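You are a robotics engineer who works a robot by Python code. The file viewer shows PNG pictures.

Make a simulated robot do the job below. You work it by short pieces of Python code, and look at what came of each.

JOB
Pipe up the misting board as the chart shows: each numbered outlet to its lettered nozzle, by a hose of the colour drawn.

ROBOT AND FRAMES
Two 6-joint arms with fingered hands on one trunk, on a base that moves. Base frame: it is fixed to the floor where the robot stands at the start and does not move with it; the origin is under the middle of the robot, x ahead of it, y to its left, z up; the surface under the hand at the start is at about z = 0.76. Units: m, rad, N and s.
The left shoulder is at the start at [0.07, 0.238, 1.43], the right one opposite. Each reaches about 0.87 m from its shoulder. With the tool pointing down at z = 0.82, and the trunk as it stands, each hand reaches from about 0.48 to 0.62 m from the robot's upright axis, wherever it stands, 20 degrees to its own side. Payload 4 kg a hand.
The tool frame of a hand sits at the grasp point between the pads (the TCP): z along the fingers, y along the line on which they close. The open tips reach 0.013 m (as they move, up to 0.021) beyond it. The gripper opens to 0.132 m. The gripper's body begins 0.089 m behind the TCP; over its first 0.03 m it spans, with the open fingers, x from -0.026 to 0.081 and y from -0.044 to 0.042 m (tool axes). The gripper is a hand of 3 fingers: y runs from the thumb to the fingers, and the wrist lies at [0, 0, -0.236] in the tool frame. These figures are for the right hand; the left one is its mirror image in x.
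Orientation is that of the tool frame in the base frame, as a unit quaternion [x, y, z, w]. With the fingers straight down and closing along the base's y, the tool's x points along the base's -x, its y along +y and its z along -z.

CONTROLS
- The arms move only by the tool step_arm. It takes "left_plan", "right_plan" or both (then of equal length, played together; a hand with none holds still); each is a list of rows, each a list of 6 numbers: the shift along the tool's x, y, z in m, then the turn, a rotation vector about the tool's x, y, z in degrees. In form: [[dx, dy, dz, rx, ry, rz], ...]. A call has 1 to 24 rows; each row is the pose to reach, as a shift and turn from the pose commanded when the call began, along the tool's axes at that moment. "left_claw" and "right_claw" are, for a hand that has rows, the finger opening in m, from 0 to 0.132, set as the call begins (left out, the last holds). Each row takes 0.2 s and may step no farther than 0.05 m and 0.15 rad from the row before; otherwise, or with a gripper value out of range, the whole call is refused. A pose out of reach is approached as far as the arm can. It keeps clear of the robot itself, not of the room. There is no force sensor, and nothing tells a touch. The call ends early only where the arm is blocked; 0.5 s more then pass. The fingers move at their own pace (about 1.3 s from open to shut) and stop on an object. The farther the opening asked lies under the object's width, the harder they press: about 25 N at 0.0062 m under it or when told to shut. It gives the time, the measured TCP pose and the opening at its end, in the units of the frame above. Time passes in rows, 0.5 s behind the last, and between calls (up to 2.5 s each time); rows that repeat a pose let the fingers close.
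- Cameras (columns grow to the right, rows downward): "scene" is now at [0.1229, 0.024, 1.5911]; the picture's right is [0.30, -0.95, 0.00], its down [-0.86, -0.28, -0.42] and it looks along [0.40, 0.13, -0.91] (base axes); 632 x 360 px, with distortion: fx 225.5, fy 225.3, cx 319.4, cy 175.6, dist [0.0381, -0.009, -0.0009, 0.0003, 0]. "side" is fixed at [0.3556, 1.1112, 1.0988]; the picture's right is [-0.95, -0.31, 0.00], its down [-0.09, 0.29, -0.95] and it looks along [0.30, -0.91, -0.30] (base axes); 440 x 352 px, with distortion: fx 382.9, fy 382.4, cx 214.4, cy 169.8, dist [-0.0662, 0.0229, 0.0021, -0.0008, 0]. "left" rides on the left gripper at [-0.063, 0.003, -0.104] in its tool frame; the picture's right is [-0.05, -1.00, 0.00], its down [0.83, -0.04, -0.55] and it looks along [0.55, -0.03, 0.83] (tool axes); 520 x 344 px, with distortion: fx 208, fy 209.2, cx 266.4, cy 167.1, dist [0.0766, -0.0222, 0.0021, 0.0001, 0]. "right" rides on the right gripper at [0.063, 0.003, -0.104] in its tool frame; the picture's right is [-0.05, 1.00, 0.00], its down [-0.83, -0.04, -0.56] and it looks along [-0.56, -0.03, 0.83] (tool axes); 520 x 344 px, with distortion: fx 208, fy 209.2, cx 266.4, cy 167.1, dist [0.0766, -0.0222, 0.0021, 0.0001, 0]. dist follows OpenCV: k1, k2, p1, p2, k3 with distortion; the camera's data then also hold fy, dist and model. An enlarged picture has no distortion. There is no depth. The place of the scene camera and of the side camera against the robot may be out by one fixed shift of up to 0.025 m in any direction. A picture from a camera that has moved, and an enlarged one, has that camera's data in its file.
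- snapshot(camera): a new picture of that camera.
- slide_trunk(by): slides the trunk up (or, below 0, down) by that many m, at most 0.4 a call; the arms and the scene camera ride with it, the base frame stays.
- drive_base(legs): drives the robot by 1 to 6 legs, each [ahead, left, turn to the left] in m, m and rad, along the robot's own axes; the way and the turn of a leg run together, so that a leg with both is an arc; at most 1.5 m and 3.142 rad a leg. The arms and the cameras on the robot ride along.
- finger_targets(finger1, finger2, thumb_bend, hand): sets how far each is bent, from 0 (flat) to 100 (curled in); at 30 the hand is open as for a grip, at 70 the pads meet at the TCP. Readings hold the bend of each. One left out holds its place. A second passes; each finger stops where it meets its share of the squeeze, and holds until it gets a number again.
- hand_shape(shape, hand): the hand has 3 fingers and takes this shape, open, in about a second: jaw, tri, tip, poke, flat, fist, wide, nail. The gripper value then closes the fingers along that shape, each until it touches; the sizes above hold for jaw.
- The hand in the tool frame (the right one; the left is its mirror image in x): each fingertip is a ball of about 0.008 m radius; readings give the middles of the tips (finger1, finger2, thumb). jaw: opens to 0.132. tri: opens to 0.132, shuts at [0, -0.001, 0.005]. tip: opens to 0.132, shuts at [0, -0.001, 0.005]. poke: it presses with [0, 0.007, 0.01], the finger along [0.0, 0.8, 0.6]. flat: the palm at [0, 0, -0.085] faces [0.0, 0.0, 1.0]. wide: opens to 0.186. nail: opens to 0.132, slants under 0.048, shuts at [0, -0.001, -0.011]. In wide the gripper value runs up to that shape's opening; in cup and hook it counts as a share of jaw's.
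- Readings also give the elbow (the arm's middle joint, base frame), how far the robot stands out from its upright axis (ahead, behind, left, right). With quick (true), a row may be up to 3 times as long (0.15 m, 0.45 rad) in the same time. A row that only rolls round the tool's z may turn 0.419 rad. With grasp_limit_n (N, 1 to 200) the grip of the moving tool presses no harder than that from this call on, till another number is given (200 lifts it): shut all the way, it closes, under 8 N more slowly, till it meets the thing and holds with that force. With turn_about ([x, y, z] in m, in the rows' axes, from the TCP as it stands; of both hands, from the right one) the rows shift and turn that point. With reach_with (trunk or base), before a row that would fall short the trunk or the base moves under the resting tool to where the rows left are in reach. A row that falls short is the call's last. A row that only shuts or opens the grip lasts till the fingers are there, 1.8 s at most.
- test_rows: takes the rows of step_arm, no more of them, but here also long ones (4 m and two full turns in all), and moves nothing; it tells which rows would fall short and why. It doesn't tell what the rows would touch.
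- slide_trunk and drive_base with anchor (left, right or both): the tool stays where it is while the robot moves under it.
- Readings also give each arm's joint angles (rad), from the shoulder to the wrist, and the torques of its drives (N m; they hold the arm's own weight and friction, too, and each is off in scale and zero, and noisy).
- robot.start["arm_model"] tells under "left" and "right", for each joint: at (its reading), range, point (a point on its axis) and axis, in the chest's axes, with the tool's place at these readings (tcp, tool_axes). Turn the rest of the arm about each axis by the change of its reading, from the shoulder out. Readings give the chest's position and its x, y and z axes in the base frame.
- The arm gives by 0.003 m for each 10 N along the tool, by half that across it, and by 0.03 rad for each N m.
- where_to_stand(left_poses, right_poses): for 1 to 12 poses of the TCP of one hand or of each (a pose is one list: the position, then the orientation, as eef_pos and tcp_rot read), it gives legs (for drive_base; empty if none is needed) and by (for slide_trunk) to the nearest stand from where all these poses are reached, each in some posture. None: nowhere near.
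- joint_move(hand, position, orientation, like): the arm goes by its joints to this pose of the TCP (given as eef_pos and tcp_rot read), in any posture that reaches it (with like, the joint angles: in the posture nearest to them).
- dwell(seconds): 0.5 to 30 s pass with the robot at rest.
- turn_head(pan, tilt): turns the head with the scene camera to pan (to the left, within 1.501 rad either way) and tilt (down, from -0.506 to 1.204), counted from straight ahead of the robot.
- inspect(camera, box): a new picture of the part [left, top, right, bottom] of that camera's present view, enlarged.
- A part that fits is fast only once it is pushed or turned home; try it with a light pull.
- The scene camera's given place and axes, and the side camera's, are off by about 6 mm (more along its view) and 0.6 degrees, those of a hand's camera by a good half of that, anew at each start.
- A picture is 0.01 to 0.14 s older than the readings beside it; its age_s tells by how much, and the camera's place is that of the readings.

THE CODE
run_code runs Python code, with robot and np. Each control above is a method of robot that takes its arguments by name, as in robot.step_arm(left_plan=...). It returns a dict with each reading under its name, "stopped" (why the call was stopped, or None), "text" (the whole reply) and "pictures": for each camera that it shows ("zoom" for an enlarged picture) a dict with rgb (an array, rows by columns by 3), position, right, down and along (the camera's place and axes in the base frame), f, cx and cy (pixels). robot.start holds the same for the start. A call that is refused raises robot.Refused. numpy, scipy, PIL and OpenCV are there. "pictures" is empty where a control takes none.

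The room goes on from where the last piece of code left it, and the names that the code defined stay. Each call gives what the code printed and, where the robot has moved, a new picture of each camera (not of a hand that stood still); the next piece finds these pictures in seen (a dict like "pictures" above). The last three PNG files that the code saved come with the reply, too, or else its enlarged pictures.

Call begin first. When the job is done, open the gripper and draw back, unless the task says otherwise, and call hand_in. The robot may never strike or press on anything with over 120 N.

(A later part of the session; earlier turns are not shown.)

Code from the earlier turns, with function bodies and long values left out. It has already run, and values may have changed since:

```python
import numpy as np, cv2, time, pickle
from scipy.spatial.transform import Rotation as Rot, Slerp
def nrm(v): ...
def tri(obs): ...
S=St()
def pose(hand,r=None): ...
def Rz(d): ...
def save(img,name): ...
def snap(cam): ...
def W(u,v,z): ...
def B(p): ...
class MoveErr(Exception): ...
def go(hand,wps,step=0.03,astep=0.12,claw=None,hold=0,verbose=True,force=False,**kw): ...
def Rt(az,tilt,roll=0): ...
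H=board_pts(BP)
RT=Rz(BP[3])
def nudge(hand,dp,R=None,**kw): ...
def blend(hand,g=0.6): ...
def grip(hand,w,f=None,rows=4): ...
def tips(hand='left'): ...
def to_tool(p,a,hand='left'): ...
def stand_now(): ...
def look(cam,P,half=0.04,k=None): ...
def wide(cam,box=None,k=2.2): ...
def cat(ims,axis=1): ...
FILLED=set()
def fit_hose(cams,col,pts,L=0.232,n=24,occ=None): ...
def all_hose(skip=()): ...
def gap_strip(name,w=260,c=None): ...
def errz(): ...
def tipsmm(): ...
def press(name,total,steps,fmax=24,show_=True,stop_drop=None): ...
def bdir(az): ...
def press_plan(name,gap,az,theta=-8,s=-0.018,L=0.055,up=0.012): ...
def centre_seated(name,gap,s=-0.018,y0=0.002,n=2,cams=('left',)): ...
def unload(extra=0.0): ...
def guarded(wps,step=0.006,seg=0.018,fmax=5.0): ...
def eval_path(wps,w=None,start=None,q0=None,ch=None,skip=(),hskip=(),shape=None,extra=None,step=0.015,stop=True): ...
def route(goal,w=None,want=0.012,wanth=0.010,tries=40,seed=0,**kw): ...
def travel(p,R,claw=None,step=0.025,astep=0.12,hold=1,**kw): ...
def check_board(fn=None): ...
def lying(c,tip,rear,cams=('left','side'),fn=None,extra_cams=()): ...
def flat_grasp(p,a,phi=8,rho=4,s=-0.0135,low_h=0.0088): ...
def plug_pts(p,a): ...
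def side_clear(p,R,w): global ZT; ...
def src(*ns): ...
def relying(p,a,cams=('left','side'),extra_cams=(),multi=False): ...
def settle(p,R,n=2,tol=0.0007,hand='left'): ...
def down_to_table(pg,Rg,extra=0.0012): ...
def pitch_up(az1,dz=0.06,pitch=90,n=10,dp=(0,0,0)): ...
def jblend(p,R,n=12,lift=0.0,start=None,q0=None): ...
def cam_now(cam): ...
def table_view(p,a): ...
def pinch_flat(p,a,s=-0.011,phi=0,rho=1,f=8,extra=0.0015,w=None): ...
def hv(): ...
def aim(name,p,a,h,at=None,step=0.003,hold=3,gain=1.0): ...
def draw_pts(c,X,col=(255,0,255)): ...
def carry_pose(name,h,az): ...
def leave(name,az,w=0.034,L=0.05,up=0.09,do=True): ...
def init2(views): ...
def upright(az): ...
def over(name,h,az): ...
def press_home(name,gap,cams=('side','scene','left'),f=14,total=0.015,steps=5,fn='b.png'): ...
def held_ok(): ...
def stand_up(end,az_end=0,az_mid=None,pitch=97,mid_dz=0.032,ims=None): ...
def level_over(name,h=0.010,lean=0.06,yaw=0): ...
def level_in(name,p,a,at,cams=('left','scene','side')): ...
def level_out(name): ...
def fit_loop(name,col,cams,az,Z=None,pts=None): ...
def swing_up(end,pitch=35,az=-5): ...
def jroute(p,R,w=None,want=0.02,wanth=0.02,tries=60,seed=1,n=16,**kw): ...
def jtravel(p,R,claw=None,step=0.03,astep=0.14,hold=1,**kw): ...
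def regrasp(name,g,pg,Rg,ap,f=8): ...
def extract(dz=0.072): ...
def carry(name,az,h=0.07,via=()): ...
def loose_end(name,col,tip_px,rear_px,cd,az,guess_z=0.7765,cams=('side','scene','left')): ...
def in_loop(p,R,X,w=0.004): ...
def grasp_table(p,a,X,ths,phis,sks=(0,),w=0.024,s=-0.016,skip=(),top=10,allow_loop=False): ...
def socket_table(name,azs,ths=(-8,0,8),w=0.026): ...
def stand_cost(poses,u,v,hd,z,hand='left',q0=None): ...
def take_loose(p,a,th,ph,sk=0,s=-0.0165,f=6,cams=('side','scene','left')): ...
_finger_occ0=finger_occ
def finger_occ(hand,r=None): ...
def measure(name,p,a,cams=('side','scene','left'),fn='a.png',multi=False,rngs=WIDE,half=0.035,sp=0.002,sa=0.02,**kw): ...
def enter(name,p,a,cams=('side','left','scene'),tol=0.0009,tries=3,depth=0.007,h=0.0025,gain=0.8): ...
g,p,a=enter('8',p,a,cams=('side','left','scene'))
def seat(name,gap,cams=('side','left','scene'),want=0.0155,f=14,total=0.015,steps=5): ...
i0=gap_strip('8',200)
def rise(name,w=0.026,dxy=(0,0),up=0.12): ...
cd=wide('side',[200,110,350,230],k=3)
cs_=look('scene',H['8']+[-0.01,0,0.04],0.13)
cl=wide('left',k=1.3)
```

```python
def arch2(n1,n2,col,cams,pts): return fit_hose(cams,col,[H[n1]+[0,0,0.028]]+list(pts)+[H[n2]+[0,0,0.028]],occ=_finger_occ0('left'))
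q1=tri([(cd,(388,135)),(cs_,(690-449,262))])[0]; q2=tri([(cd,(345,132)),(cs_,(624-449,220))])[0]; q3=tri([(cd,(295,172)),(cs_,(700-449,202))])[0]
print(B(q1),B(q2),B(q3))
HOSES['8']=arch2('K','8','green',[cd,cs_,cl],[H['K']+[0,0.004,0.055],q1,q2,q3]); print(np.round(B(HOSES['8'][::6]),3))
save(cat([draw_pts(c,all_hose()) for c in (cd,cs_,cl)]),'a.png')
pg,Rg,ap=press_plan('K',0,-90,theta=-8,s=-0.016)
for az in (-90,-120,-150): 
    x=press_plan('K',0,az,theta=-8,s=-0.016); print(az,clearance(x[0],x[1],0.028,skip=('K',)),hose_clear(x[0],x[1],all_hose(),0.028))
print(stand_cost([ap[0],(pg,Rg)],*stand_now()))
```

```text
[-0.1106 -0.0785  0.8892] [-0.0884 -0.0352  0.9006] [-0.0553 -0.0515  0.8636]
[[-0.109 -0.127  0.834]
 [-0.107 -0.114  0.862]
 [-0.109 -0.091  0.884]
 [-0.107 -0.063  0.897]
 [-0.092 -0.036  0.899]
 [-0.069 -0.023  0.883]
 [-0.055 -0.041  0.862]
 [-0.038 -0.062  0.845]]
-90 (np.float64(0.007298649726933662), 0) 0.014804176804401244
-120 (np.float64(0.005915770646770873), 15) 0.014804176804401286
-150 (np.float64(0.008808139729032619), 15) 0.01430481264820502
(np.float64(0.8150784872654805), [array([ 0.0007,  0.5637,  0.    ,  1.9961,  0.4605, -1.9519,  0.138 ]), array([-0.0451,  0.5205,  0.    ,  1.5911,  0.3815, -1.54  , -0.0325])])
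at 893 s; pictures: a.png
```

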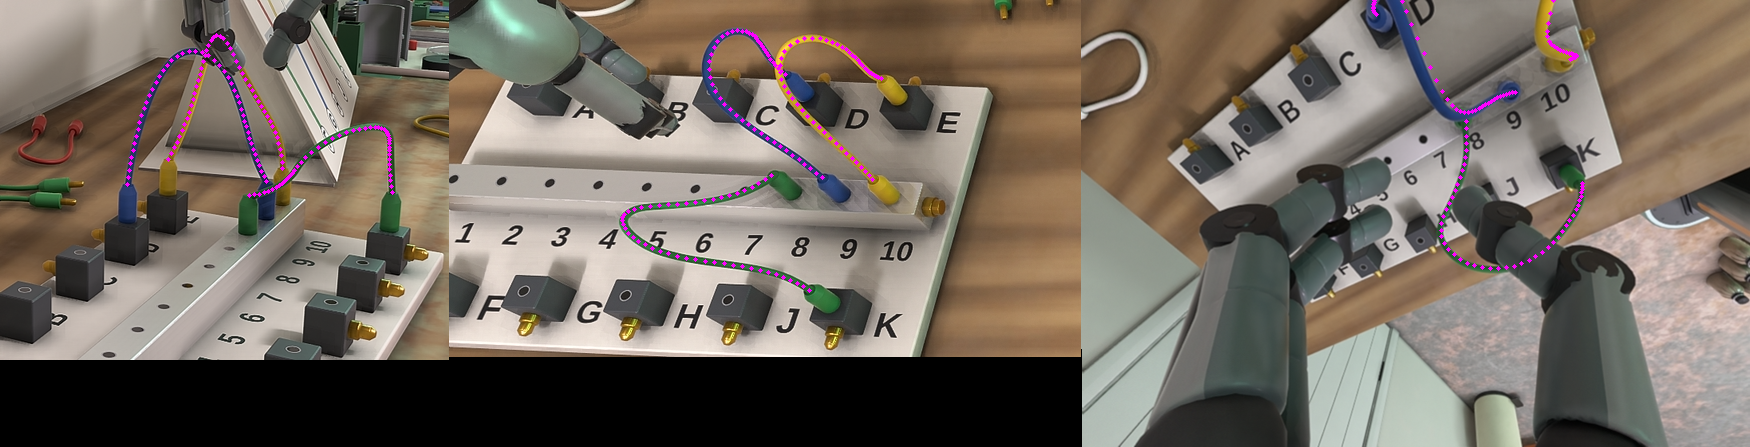

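```python
pg,Rg,ap=press_plan('K',0,-85,theta=-6,s=-0.016)
travel(*ap[0],claw=0.028)
go('left',ap[1:]+[(pg,Rg)],step=0.015,hold=3,verbose=False)
im=centre_seated('K',0.0,s=-0.016,n=1); grip('left',0,f=12,rows=7); blend('left',0.8)
def spin(name,deg,step=8):
    pc,Rc=S.cmd['left']; n=max(1,int(abs(deg)/step)); w=[]
    for k in range(1,n+1):
        M=Rz(deg*k/n); w.append((H[name]+M@(pc-H[name]),M@Rc))
    go('left',w,step=0.01,astep=0.07,hold=2,verbose=False)
    pm,Rm=pose('left'); print('lag',np.round((pm-S.cmd['left'][0])@RT*1000,1),np.round(np.degrees(Rot.from_matrix(Rm@S.cmd['left'][1].T).as_rotvec()),1),tipsmm())
ims=[look('side',W(-0.07,-0.08,0.87),0.1)['rgb']]
nudge('left',[0,0,-0.0015],step=0.001,verbose=False); spin('K',-30)
ims.append(look('side',W(-0.07,-0.08,0.87),0.1)['rgb']); ims.append(look('scene',W(-0.07,-0.08,0.87),0.1)['rgb']); ims.append(gap_strip('K',200)); save(cat(ims),'a.png'); _=check_board()
```

```text
route try 0 clear 99.6 hoses 19.3 qc 0.00 [ 0.05  0.55  0.    1.94  0.48 -1.96  0.2 ]
left B [-0.1093 -0.1843  0.9567] err mm [-0.6 -1.4  0.1] deg [ 0.2  -0.32 -0.22] w 0.028 q [ 0.04  0.56  0.    1.96  0.49 -1.96  0.21]
  off [1.3 1.5 0.8] [(21, 33)]
  off [ 0.8 -0.8  0.6] [(22, 33)]
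grip 0.0035 [70.0, 69.0, 68.0] [[-11.5, 6.6, 4.6], [11.7, 9.4, 5.0], [0.5, -11.5, 4.7]]
lag [-1.2 -0.6  2.4] [ 0.1 -0.4  0.3] [[-11.5, 6.8, 3.9], [11.5, 7.8, 5.4], [-0.3, -10.4, 2.9]]
board shift [-14.   20.1] turn -2.64 [(12, [0.0, -0.0])]
at 905 s; pictures: scene, left, side, a.png
```

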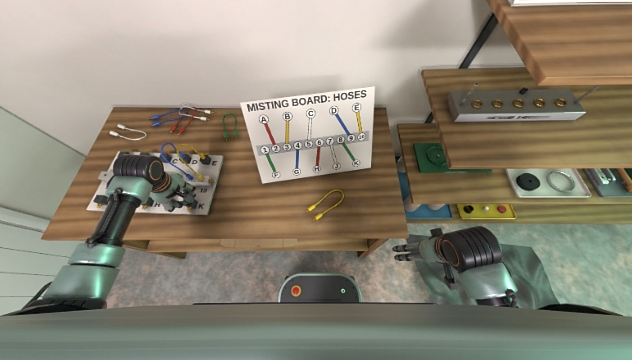

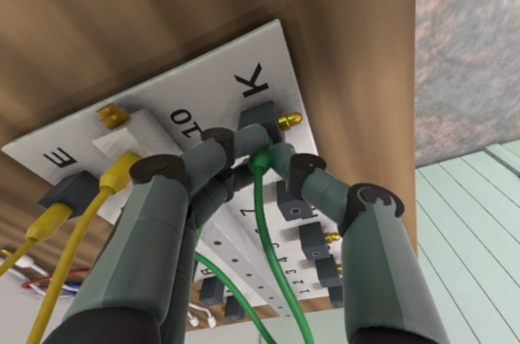

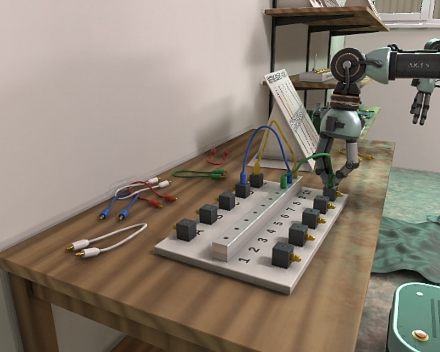

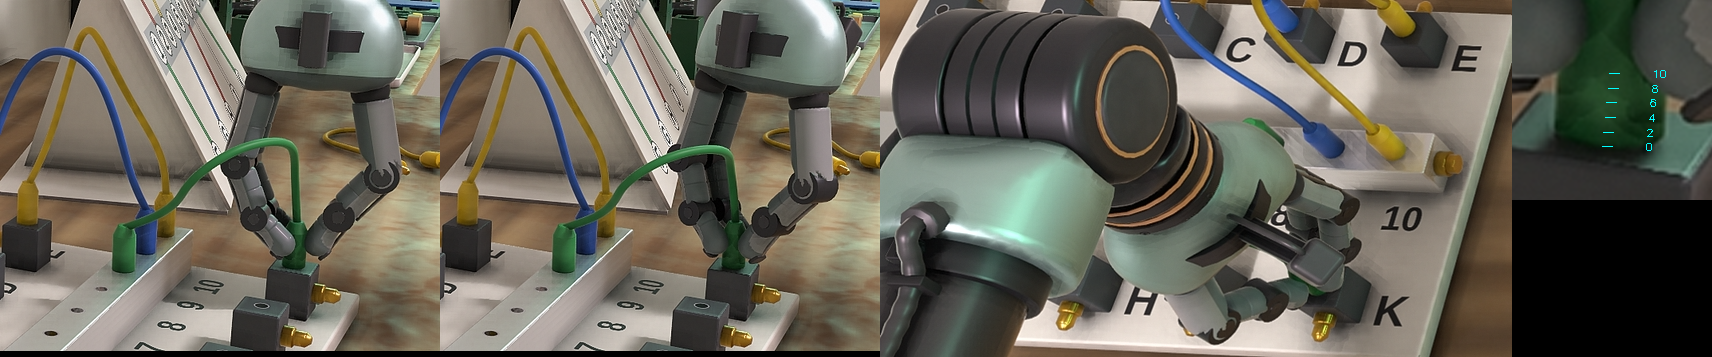

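```python
ims=[]
for d in (-25,-25):
    spin('K',d); ims+= [look('side',W(-0.07,-0.08,0.87),0.1)['rgb'],snap('left')['rgb']]
save(cat(ims),'a.png')
```

```text
lag [-1.7 -0.1  1.5] [ 0.2 -0.3  0.2] [[-12.1, 6.2, 4.0], [11.5, 7.8, 5.4], [-0.4, -11.9, 3.0]]
lag [0.5 0.9 1.5] [ 0.2 -0.1  0.2] [[-12.1, 6.2, 4.0], [11.5, 7.8, 5.4], [-0.4, -11.9, 3.0]]
at 910 s; pictures: scene, left, side, a.png
```

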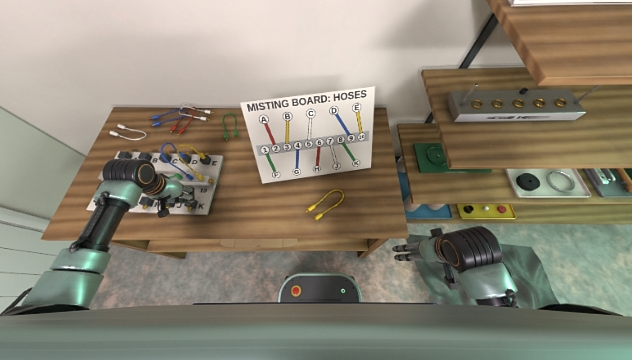

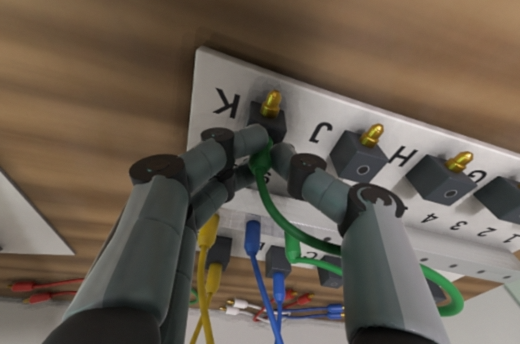

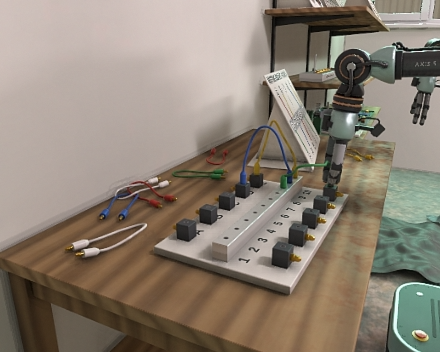

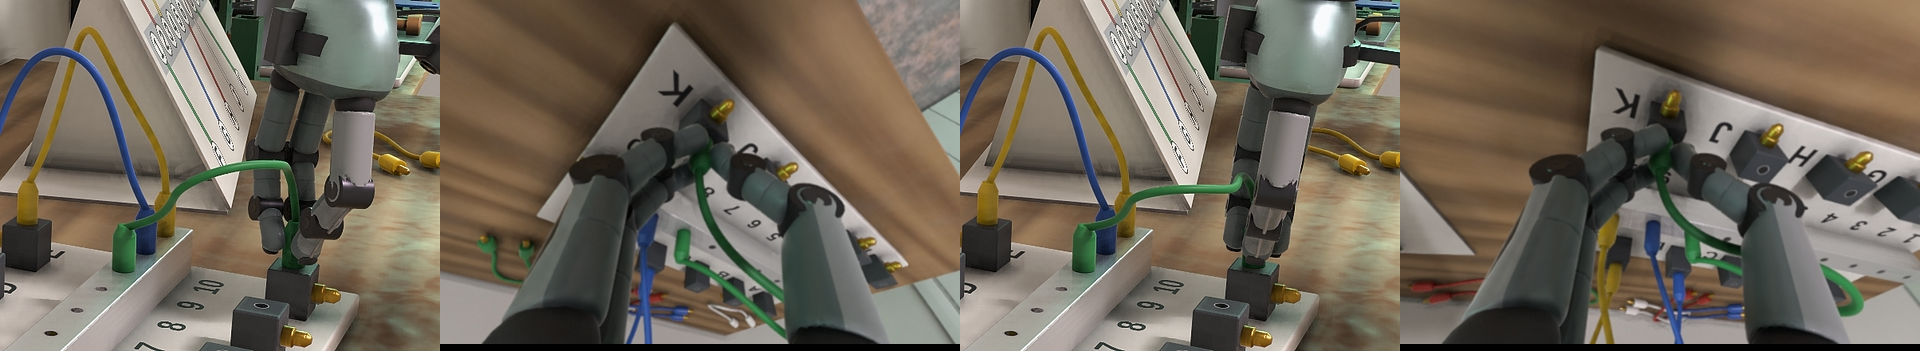

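```python
ims=[]
spin('K',85); ims.append(look('side',W(-0.07,-0.08,0.87),0.1)['rgb'])
def rehold(name,deg,f=10):
    unload(); grip('left',0.016,rows=4); spin(name,deg,step=12); grip('left',0,f=f,rows=5); nudge('left',[0,0,-0.0015],step=0.001,verbose=False)
rehold('K',-70); ims.append(look('side',W(-0.07,-0.08,0.87),0.1)['rgb'])
spin('K',30); ims.append(look('side',W(-0.07,-0.08,0.87),0.1)['rgb'])
spin('K',30); ims.append(look('side',W(-0.07,-0.08,0.87),0.1)['rgb'])
save(cat(ims),'a.png')
```

```text
lag [ 0.1 -1.3  1.2] [-0.3  0.1  0.1] [[-11.1, 4.3, 4.5], [12.7, 9.5, 5.0], [-0.1, -11.0, 3.9]]
grip 0.0163 [65.0, 65.0, 65.0] [[-12.0, 15.3, 5.3], [12.2, 16.6, 6.6], [0.5, -17.4, 3.9]]
lag [-0.6  0.5 -1.1] [-0.1  0.1  0.2] [[-12.0, 15.3, 5.3], [12.2, 16.6, 6.6], [0.5, -17.4, 3.9]]
grip 0.0054 [71.0, 70.0, 67.0] [[-12.3, 7.4, 3.9], [11.8, 8.2, 5.2], [0.1, -13.7, 4.2]]
lag [-0.7  0.6  1.5] [-0.3  0.1  0.2] [[-11.9, 6.9, 4.2], [11.3, 7.0, 5.7], [0.1, -13.7, 4.2]]
lag [-0.8 -1.5  0.6] [-0.2  0.  -0.2] [[-11.9, 6.9, 4.2], [11.9, 8.0, 4.7], [0.0, -12.3, 2.4]]
at 930 s; pictures: scene, left, side, a.png
```

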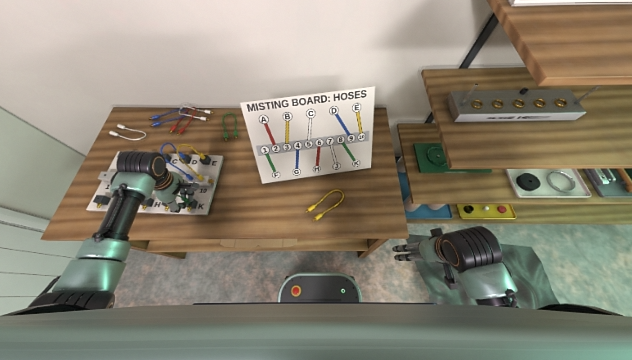

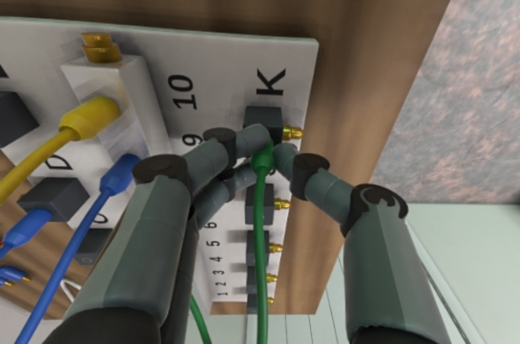

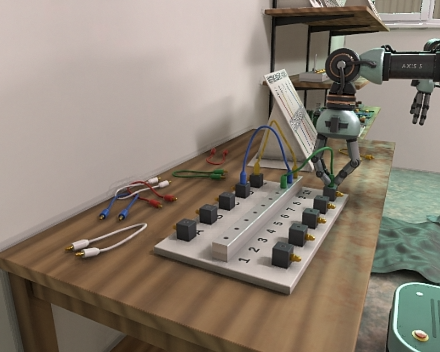

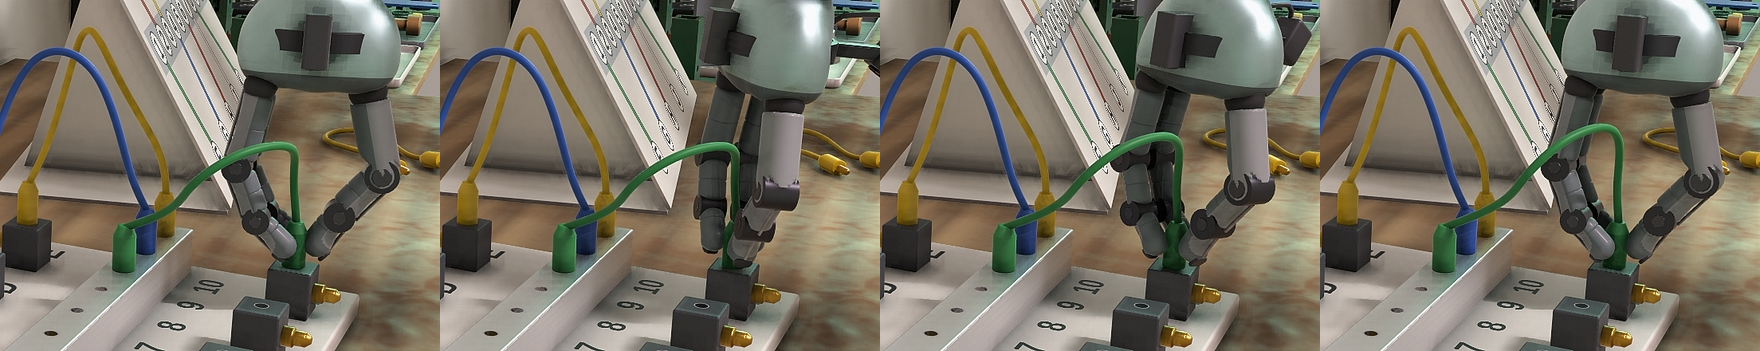

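```python
ims=[]
rehold('K',-65); spin('K',60); ims.append(look('side',W(-0.07,-0.08,0.87),0.1)['rgb']); ims.append(snap('left')['rgb'])
rehold('K',-65); spin('K',55); ims.append(look('side',W(-0.07,-0.08,0.87),0.1)['rgb']); ims.append(snap('left')['rgb'])
save(cat(ims),'a.png')
```

```text
grip 0.0179 [65.0, 65.0, 64.0] [[-12.1, 17.2, 5.6], [11.8, 15.9, 5.8], [0.5, -17.3, 4.1]]
lag [-0.3  0.9  0.7] [-0.2  0.2  0.1] [[-12.1, 17.2, 5.6], [11.8, 15.9, 5.8], [0.5, -17.3, 4.1]]
grip 0.0049 [70.0, 70.0, 68.0] [[-12.1, 7.8, 4.5], [11.9, 8.2, 4.2], [0.4, -12.1, 4.4]]
lag [ 0.3 -0.3  0.7] [0.1 0.2 0.1] [[-11.2, 6.9, 4.9], [11.9, 8.2, 4.2], [0.4, -12.1, 4.4]]
grip 0.0163 [65.0, 65.0, 65.0] [[-12.7, 15.3, 5.7], [11.9, 15.4, 4.8], [0.1, -16.7, 3.8]]
lag [-0.5 -0.6  0.4] [-0.1  0.1  0.2] [[-12.7, 15.3, 5.7], [11.9, 15.4, 4.8], [0.1, -16.7, 3.8]]
grip 0.0042 [71.0, 70.0, 67.0] [[-12.3, 6.2, 5.1], [11.6, 8.5, 5.0], [0.2, -13.4, 3.7]]
lag [ 0.  -0.9 -0.7] [-0.1  0.2 -0.3] [[-12.1, 5.4, 5.6], [11.6, 8.5, 5.0], [-0.1, -12.2, 3.2]]
at 957 s; pictures: scene, left, side, a.png
```

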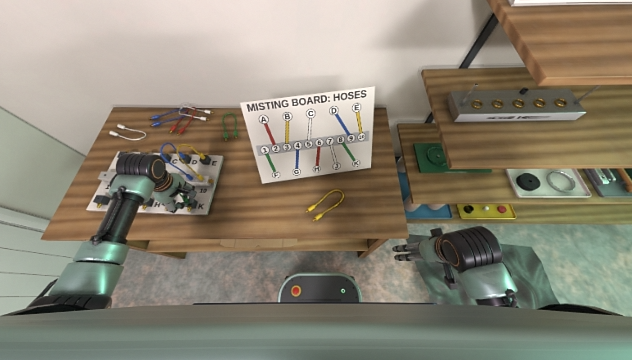

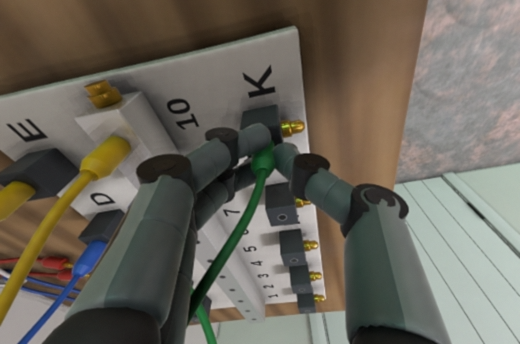

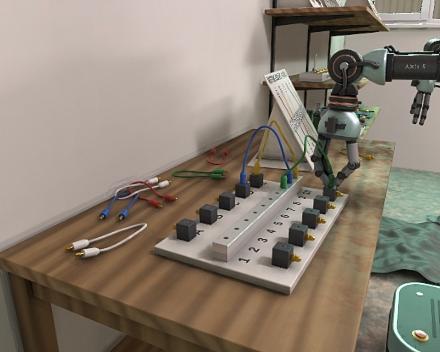

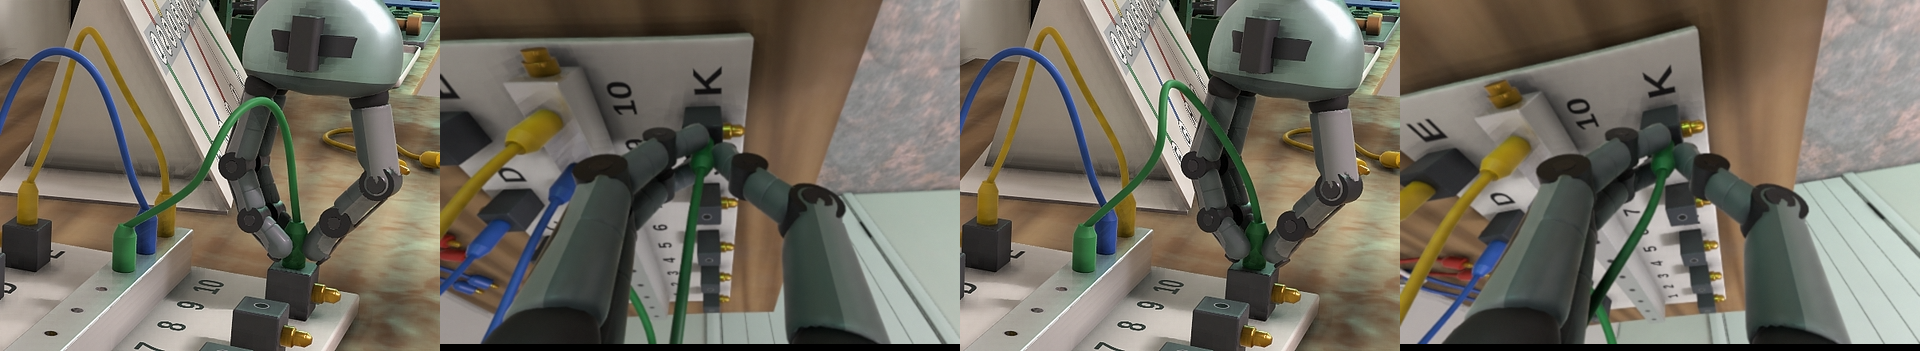

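```python
rehold('K',-60); spin('K',45); nudge('left',[0,0,-0.004],step=0.002,hold=2,verbose=False); unload(); grip('left',0.016,rows=4); spin('K',-25,step=12)
_=leave('K',-140,w=0.03,up=0.11)
cd=wide('side',[200,110,350,230],k=3); cs_=look('scene',H['8']+[-0.01,0,0.04],0.13); cl=wide('left',k=1.3)
save(cat([cat([cd['rgb'],cs_['rgb'],cl['rgb']]),cat([gap_strip(n,200) for n in ('8','K')])],0),'a.png')
_=check_board()
```

```text
grip 0.0167 [65.0, 66.0, 65.0] [[-12.5, 16.3, 5.0], [12.7, 14.7, 4.9], [0.3, -16.9, 3.7]]
lag [-0.5  0.1 -0.4] [-0.1  0.2  0.2] [[-12.5, 16.3, 5.0], [12.7, 14.7, 4.9], [0.3, -16.9, 3.7]]
grip 0.0061 [71.0, 71.0, 66.0] [[-11.5, 6.5, 5.5], [12.1, 6.9, 4.5], [0.5, -13.0, 2.5]]
lag [ 0.2 -1.3  0.1] [-0.2 -0.1  0.2] [[-11.9, 5.3, 5.5], [12.2, 7.4, 5.7], [0.6, -12.9, 3.4]]
grip 0.012 [70.0, 68.0, 66.0] [[-12.2, 10.4, 3.8], [12.2, 11.9, 5.2], [-0.2, -14.8, 3.3]]
lag [ 0.8 -1.4  0.8] [-0.2 -0.5  0.3] [[-11.9, 11.6, 4.3], [12.2, 11.9, 5.2], [0.0, -16.1, 2.4]]
grip 0.029 [61.0, 61.0, 61.0] [[-12.8, 23.3, 6.3], [11.1, 22.8, 5.5], [-0.2, -23.6, 4.6]]
leave clear 10.8 hoses 13.4 qc 0.0
lag 0.00223894403079094
lag 0.0033388288033047533
board shift [-14.   20.1] turn -2.64 [(12, [0.0, -0.0])]
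at 984 s; pictures: scene, left, side, a.png
```

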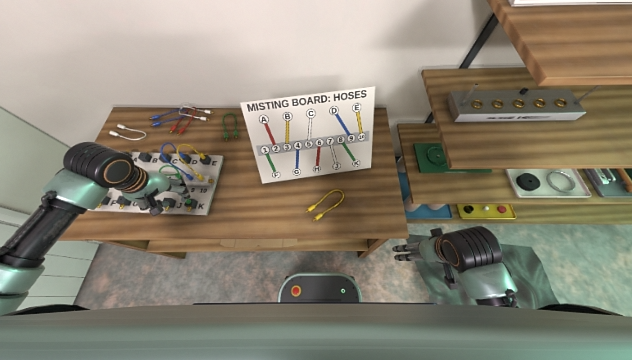

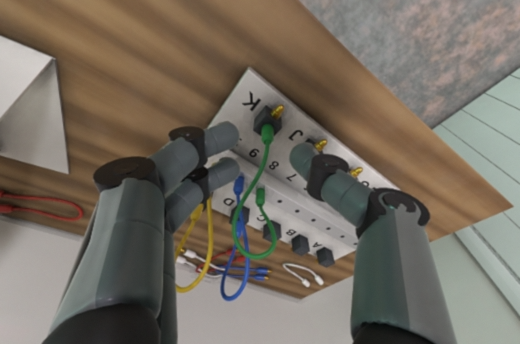

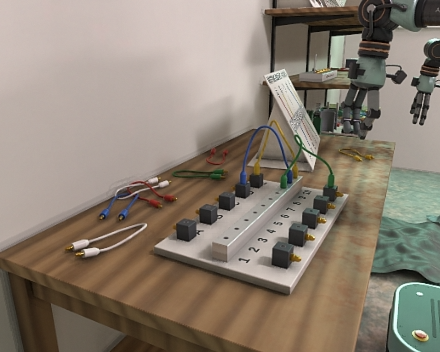

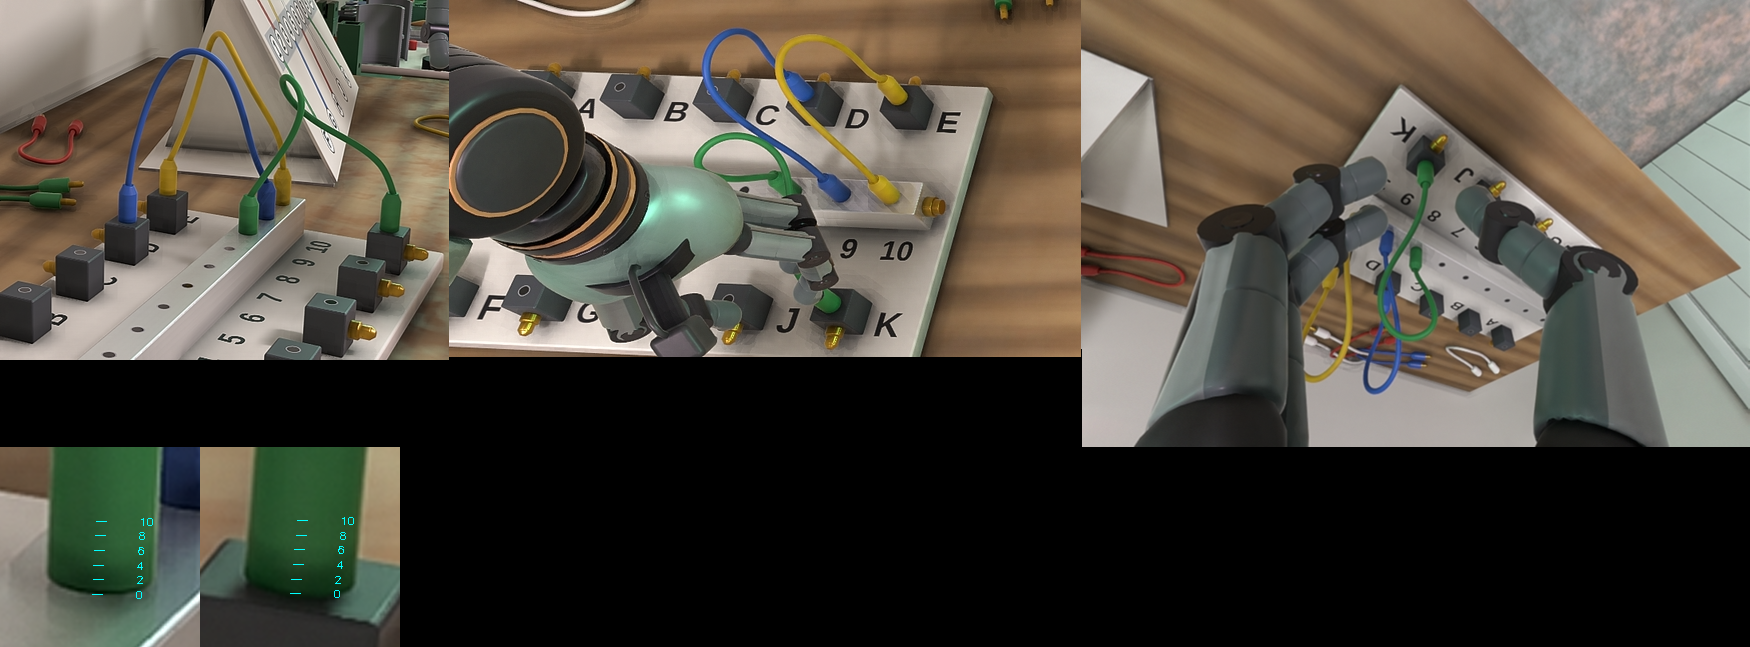

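```python
HOSES.pop('8')
pg,Rg,ap=press_plan('K',0,-135,theta=-7,s=-0.016)
go('left',[(ap[0][0]-[0,0,0.02],Rg)]+ap[1:]+[(pg,Rg)],step=0.015,hold=3,verbose=False)
im=centre_seated('K',0.0,s=-0.016,n=1); grip('left',0,f=10,rows=7); blend('left',0.8); nudge('left',[0,0,-0.0015],step=0.001,verbose=False)
ims=[]
spin('K',-45); ims.append(look('side',W(-0.07,-0.08,0.87),0.1)['rgb'])
rehold('K',45); spin('K',-45); ims.append(look('side',W(-0.07,-0.08,0.87),0.1)['rgb'])
rehold('K',50); spin('K',-30); ims.append(look('side',W(-0.07,-0.08,0.87),0.1)['rgb'])
nudge('left',[0,0,-0.004],step=0.002,hold=2,verbose=False)
_=leave('K',-150,w=0.03,up=0.11); ims.append(look('side',W(-0.07,-0.08,0.87),0.1)['rgb']); save(cat(ims),'a.png')
```

```text
off [ 0.6 -0.4  0.4] [(29, 38)]
grip 0.0019 [70.0, 69.0, 70.0] [[-12.9, 7.0, 5.2], [12.2, 11.0, 4.5], [0.1, -10.2, 4.5]]
lag [-0.5  0.9  0.2] [0.2 0.1 0.1] [[-11.9, 7.8, 4.9], [12.2, 11.0, 4.5], [0.1, -10.2, 4.5]]
grip 0.0146 [65.0, 65.0, 66.0] [[-12.1, 16.0, 4.9], [12.1, 16.0, 4.6], [0.7, -17.6, 4.8]]
lag [ 0.6  0.6 -1.4] [-0.3 -0.2 -0.3] [[-12.1, 16.0, 4.9], [12.1, 16.0, 4.6], [0.7, -17.6, 4.8]]
grip 0.0041 [69.0, 70.0, 69.0] [[-11.3, 8.7, 5.0], [12.2, 8.9, 4.2], [0.2, -9.5, 5.0]]
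lag [ 0.6  1.4 -0.1] [-0.4  0.1 -0.1] [[-11.3, 8.7, 5.0], [12.1, 9.7, 4.0], [0.2, -9.5, 5.0]]
grip 0.0152 [66.0, 65.0, 66.0] [[-11.9, 15.3, 5.4], [12.2, 15.5, 5.1], [0.4, -17.0, 4.1]]
lag [ 2.   0.8 -1.3] [-0.2 -0.  -0.2] [[-11.9, 15.3, 5.4], [12.2, 15.5, 5.1], [0.4, -17.0, 4.1]]
grip 0.0027 [69.0, 70.0, 69.0] [[-11.9, 10.3, 4.7], [11.7, 8.0, 5.5], [-0.4, -11.6, 4.2]]
lag [ 0.7  0.7 -0.9] [-0.1 -0.1  0.1] [[-11.1, 8.9, 5.3], [11.8, 6.3, 5.0], [-0.4, -11.6, 4.2]]
grip 0.03 [61.0, 61.0, 61.0] [[-11.7, 23.2, 4.7], [12.0, 22.9, 4.3], [-0.2, -24.0, 3.8]]
leave clear 13.6 hoses 66.1 qc 0.0
lag 0.0026518402511693036
lag 0.0020119089884430225
at 1026 s; pictures: scene, left, side, a.png
```

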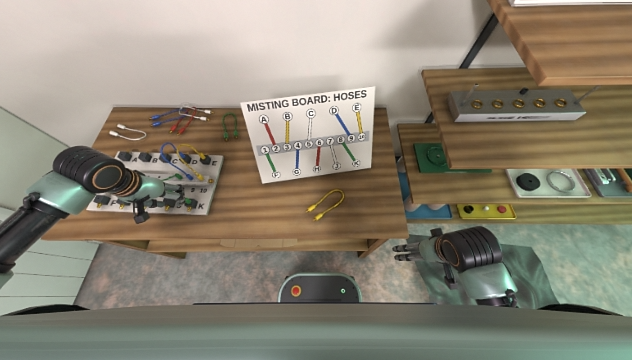

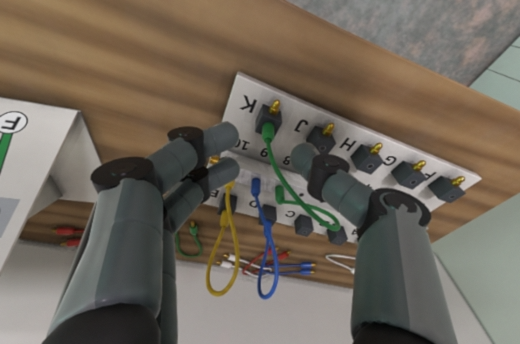

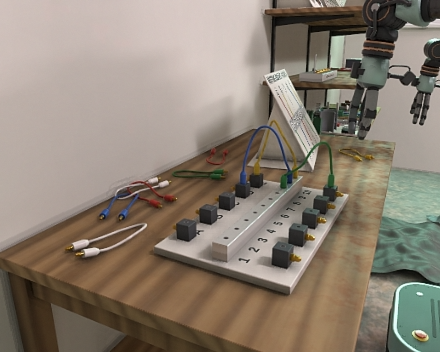

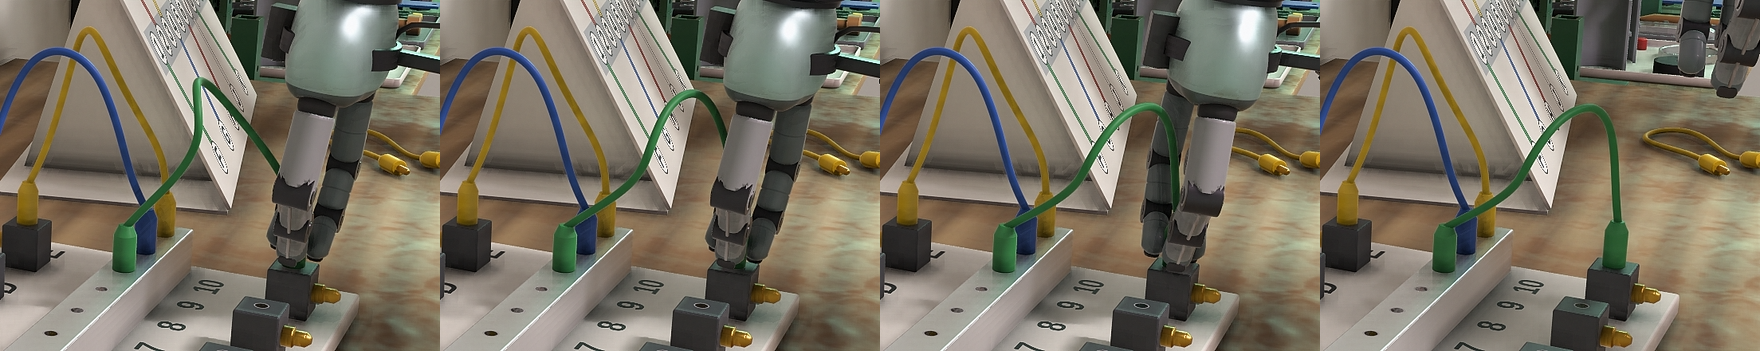

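```python
travel(W(-0.02,-0.02,0.975),Rt(-28,8),claw=0.024)
cd=wide('side',[200,110,350,230],k=3); cs_=look('scene',H['8']+[-0.01,0,0.04],0.13); cl=wide('left',k=1.3)
HOSES['8']=arch2('K','8','green',[cd,cs_,cl],[W(-0.105,-0.115,0.865),W(-0.10,-0.085,0.90),W(-0.075,-0.045,0.91),W(-0.05,-0.05,0.865)]); print(np.round(B(HOSES['8'][::6]),3))
save(cat([draw_pts(c,HOSES['8']) for c in (cd,cs_,cl)]),'a.png')
for az in (-15,-25,-35,-50,-70):
    pg,Rg,_=press_plan('8',0,az,theta=7,s=-0.017); print(az,round(clearance(pg,Rg,0.022,skip=('8',))[0]*1000,1),[round(min(hose_clear(pg+[0,0,h],Rg,HOSES[k][3:-3],0.022) for h in (0,0.02,0.04,0.06,0.08))*1000,1) for k in ('8','9','10')],in_loop(pg,Rg,HOSES['8']))
```

```text
route try 0 clear 91.8 hoses 45.2 qc 0.00 [ 0.35  0.84  0.    1.29  0.88 -1.62  0.88]
left B [-0.0208 -0.0215  0.9741] err mm [-0.8 -1.5 -0.9] deg [ 0.05 -0.21 -0.15] w 0.0231 q [ 0.33  0.85  0.    1.31  0.9  -1.61  0.89]
[[-0.109 -0.127  0.834]
 [-0.106 -0.122  0.863]
 [-0.104 -0.109  0.89 ]
 [-0.099 -0.087  0.909]
 [-0.088 -0.06   0.912]
 [-0.073 -0.048  0.89 ]
 [-0.058 -0.054  0.865]
 [-0.039 -0.068  0.847]]
-15 0.8 [np.float64(6.9), np.float64(2.8), np.float64(19.8)] [0, 0, 0]
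-25 4.5 [np.float64(9.1), np.float64(4.7), np.float64(14.0)] [0, 0, 0]
-35 5.1 [np.float64(8.9), np.float64(1.9), np.float64(7.5)] [0, 0, 0]
-50 5.1 [np.float64(5.5), np.float64(-2.1), np.float64(3.6)] [0, 0, 0]
-70 5.1 [np.float64(0.7), np.float64(-7.2), np.float64(12.2)] [0, 0, 1]
at 1032 s; pictures: scene, left, side, a.png
```

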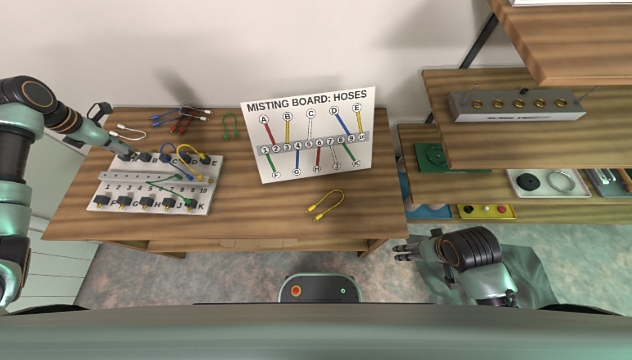

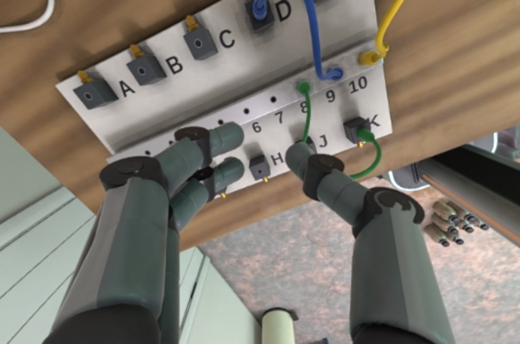

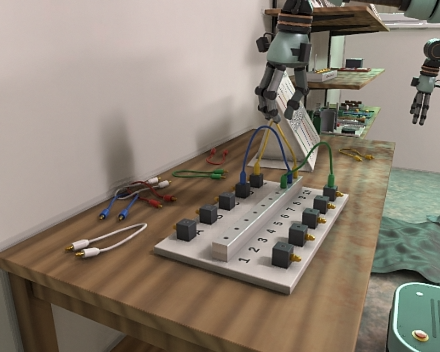

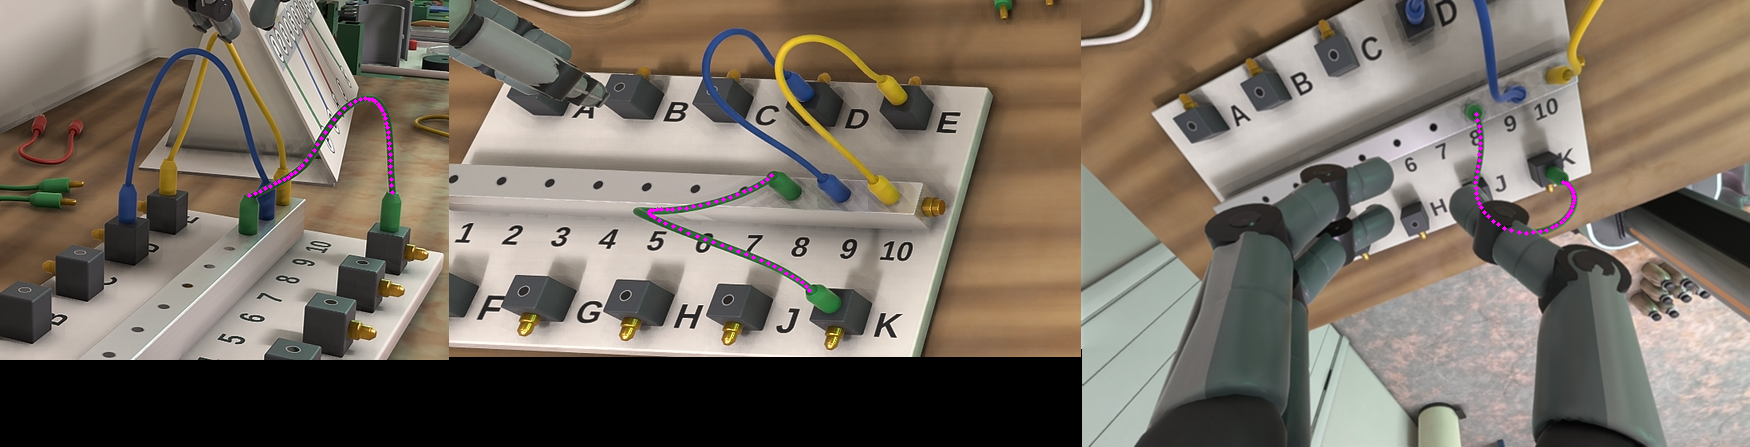

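```python
pg,Rg,_=press_plan('8',0,-22,theta=7,s=-0.017)
go('left',[(pg+[0,0.004,0.13],Rg),(pg+[0,0,0.03],Rg)],step=0.015,hold=2,verbose=False); settle(pg+[0,0,0.03],Rg)
nudge('left',[0,0,-0.03],step=0.008,hold=3,verbose=False); print(settle(pg,Rg,n=1))
grip('left',0,f=10,rows=7); blend('left',0.8); nudge('left',[0,0,-0.0015],step=0.001,verbose=False)
ims=[]
for k in range(3):
    if k: rehold('8',36)
    spin('8',-36); ims.append(look('side',W(-0.07,-0.08,0.87),0.1)['rgb'])
ims.append(snap('left')['rgb']); save(cat(ims),'a.png')
```

```text
[-0.8514  1.4246 -1.0826]
grip 0.0037 [69.0, 71.0, 68.0] [[-11.8, 10.1, 4.9], [11.9, 6.3, 5.0], [0.5, -10.7, 3.0]]
lag [-0.5  0.6  1.5] [-0.2  0.2 -0.2] [[-11.9, 9.2, 5.0], [12.5, 6.4, 4.8], [0.5, -10.7, 3.0]]
grip 0.0154 [65.0, 65.0, 65.0] [[-11.8, 16.7, 5.0], [12.4, 15.9, 6.3], [-0.5, -16.8, 3.7]]
lag [-0.6  0.1  1.7] [-0.1  0.2  0. ] [[-11.8, 16.7, 5.0], [12.4, 15.9, 6.3], [-0.5, -16.8, 3.7]]
grip 0.0045 [69.0, 71.0, 68.0] [[-12.6, 9.5, 4.8], [11.4, 7.1, 5.3], [0.0, -10.7, 4.4]]
lag [-0.7 -0.1  1.2] [-0.   0.2 -0.1] [[-12.6, 9.5, 4.8], [11.4, 7.1, 5.3], [-0.1, -10.7, 3.3]]
grip 0.0158 [65.0, 66.0, 65.0] [[-12.4, 16.5, 4.8], [11.7, 14.8, 4.7], [-0.2, -16.7, 4.2]]
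lag [-0.3  0.2  1.8] [ 0.   0.  -0.4] [[-12.4, 16.5, 4.8], [11.7, 14.8, 4.7], [-0.2, -16.7, 4.2]]
grip 0.0058 [68.0, 71.0, 68.0] [[-11.5, 10.8, 5.1], [12.2, 5.2, 3.9], [-0.2, -10.1, 4.4]]
lag [-0.4  0.3  0.9] [0.2 0.1 0.1] [[-11.4, 10.2, 3.4], [11.5, 4.3, 3.9], [-0.2, -9.7, 2.3]]
at 1066 s; pictures: scene, left, side, a.png
```

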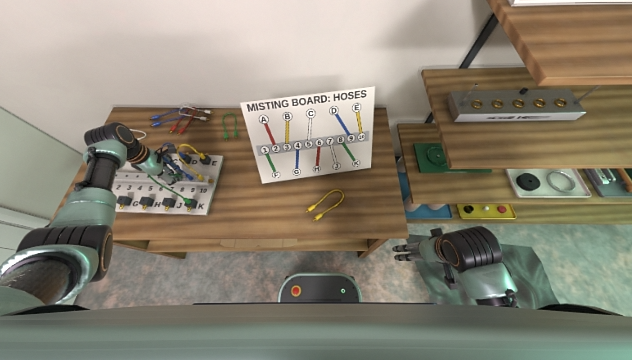

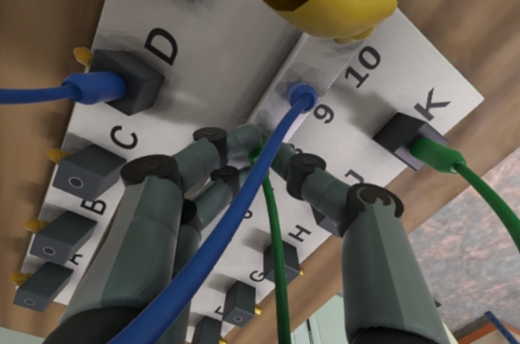

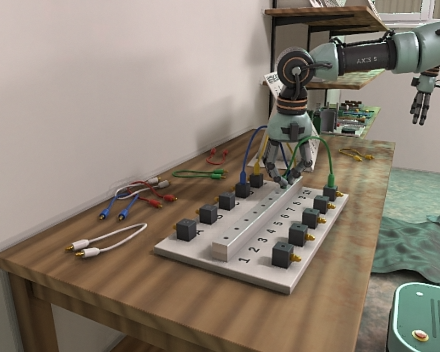

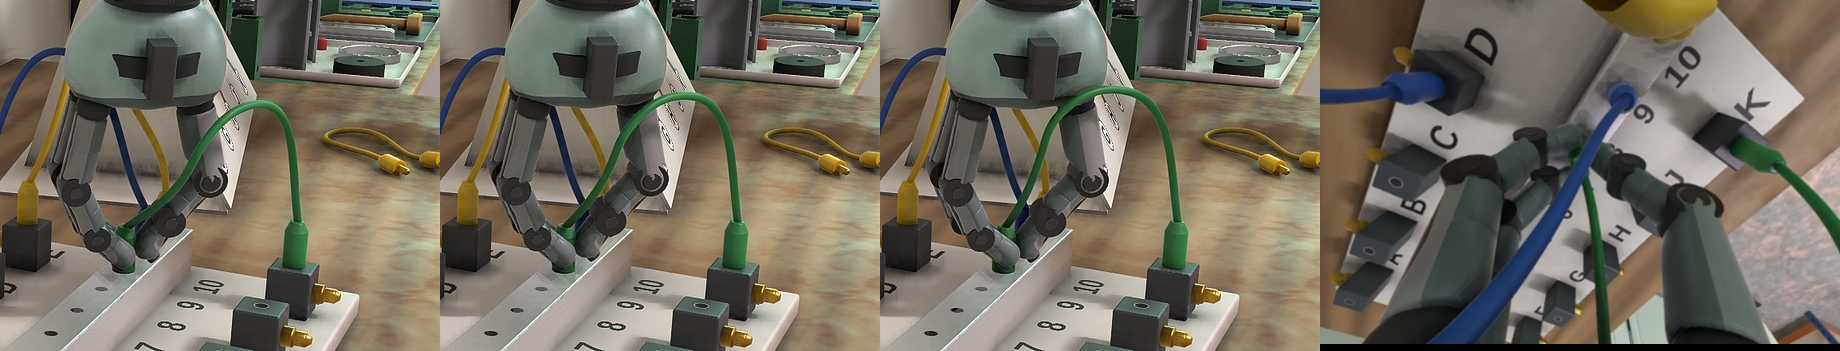

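```python
rehold('8',36); spin('8',-36); nudge('left',[0,0,-0.004],step=0.002,hold=2,verbose=False); unload(); grip('left',0.016,rows=4); spin('8',30,step=12)
HOSES.pop('8'); rise('8',dxy=(0.0,0.02),up=0.14)
cd=wide('side',[200,110,350,230],k=3); cs_=look('scene',H['8']+[-0.01,0,0.04],0.13); cl=wide('left',k=1.3)
save(cat([cat([cd['rgb'],cs_['rgb'],cl['rgb']]),cat([gap_strip(n,200) for n in ('8','K','9','D','E')])],0),'a.png')
_=check_board()
```

```text
grip 0.016 [65.0, 66.0, 65.0] [[-12.6, 15.1, 5.3], [11.9, 15.4, 5.3], [0.4, -16.5, 3.2]]
lag [-0.3  1.3  0.9] [-0.2  0.2 -0.2] [[-12.6, 15.1, 5.3], [11.5, 16.2, 5.2], [0.4, -16.5, 3.2]]
grip 0.005 [68.0, 72.0, 68.0] [[-11.9, 10.2, 4.9], [11.5, 5.0, 4.3], [0.2, -11.7, 4.1]]
lag [-0.6 -0.4  1.5] [0.  0.3 0.1] [[-11.9, 10.0, 4.7], [12.7, 3.7, 4.1], [-0.2, -11.3, 3.2]]
grip 0.0158 [65.0, 66.0, 65.0] [[-12.2, 16.2, 4.6], [11.4, 14.8, 5.1], [-0.2, -17.3, 3.9]]
lag [ 0.1 -0.7  2.1] [-0.2  0.4 -0.2] [[-12.2, 16.2, 4.6], [11.9, 16.3, 5.8], [-0.2, -17.3, 3.9]]
grip 0.0255 [62.0, 62.0, 62.0] [[-12.1, 20.8, 5.1], [11.7, 20.9, 4.6], [0.2, -22.0, 3.3]]
clear 8.3 hoses 9.4 qc 0.0
lag 0.0026217241842541325
board shift [-14.   20.1] turn -2.64 [(12, [0.0, -0.0])]
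at 1092 s; pictures: scene, left, side, a.png
```

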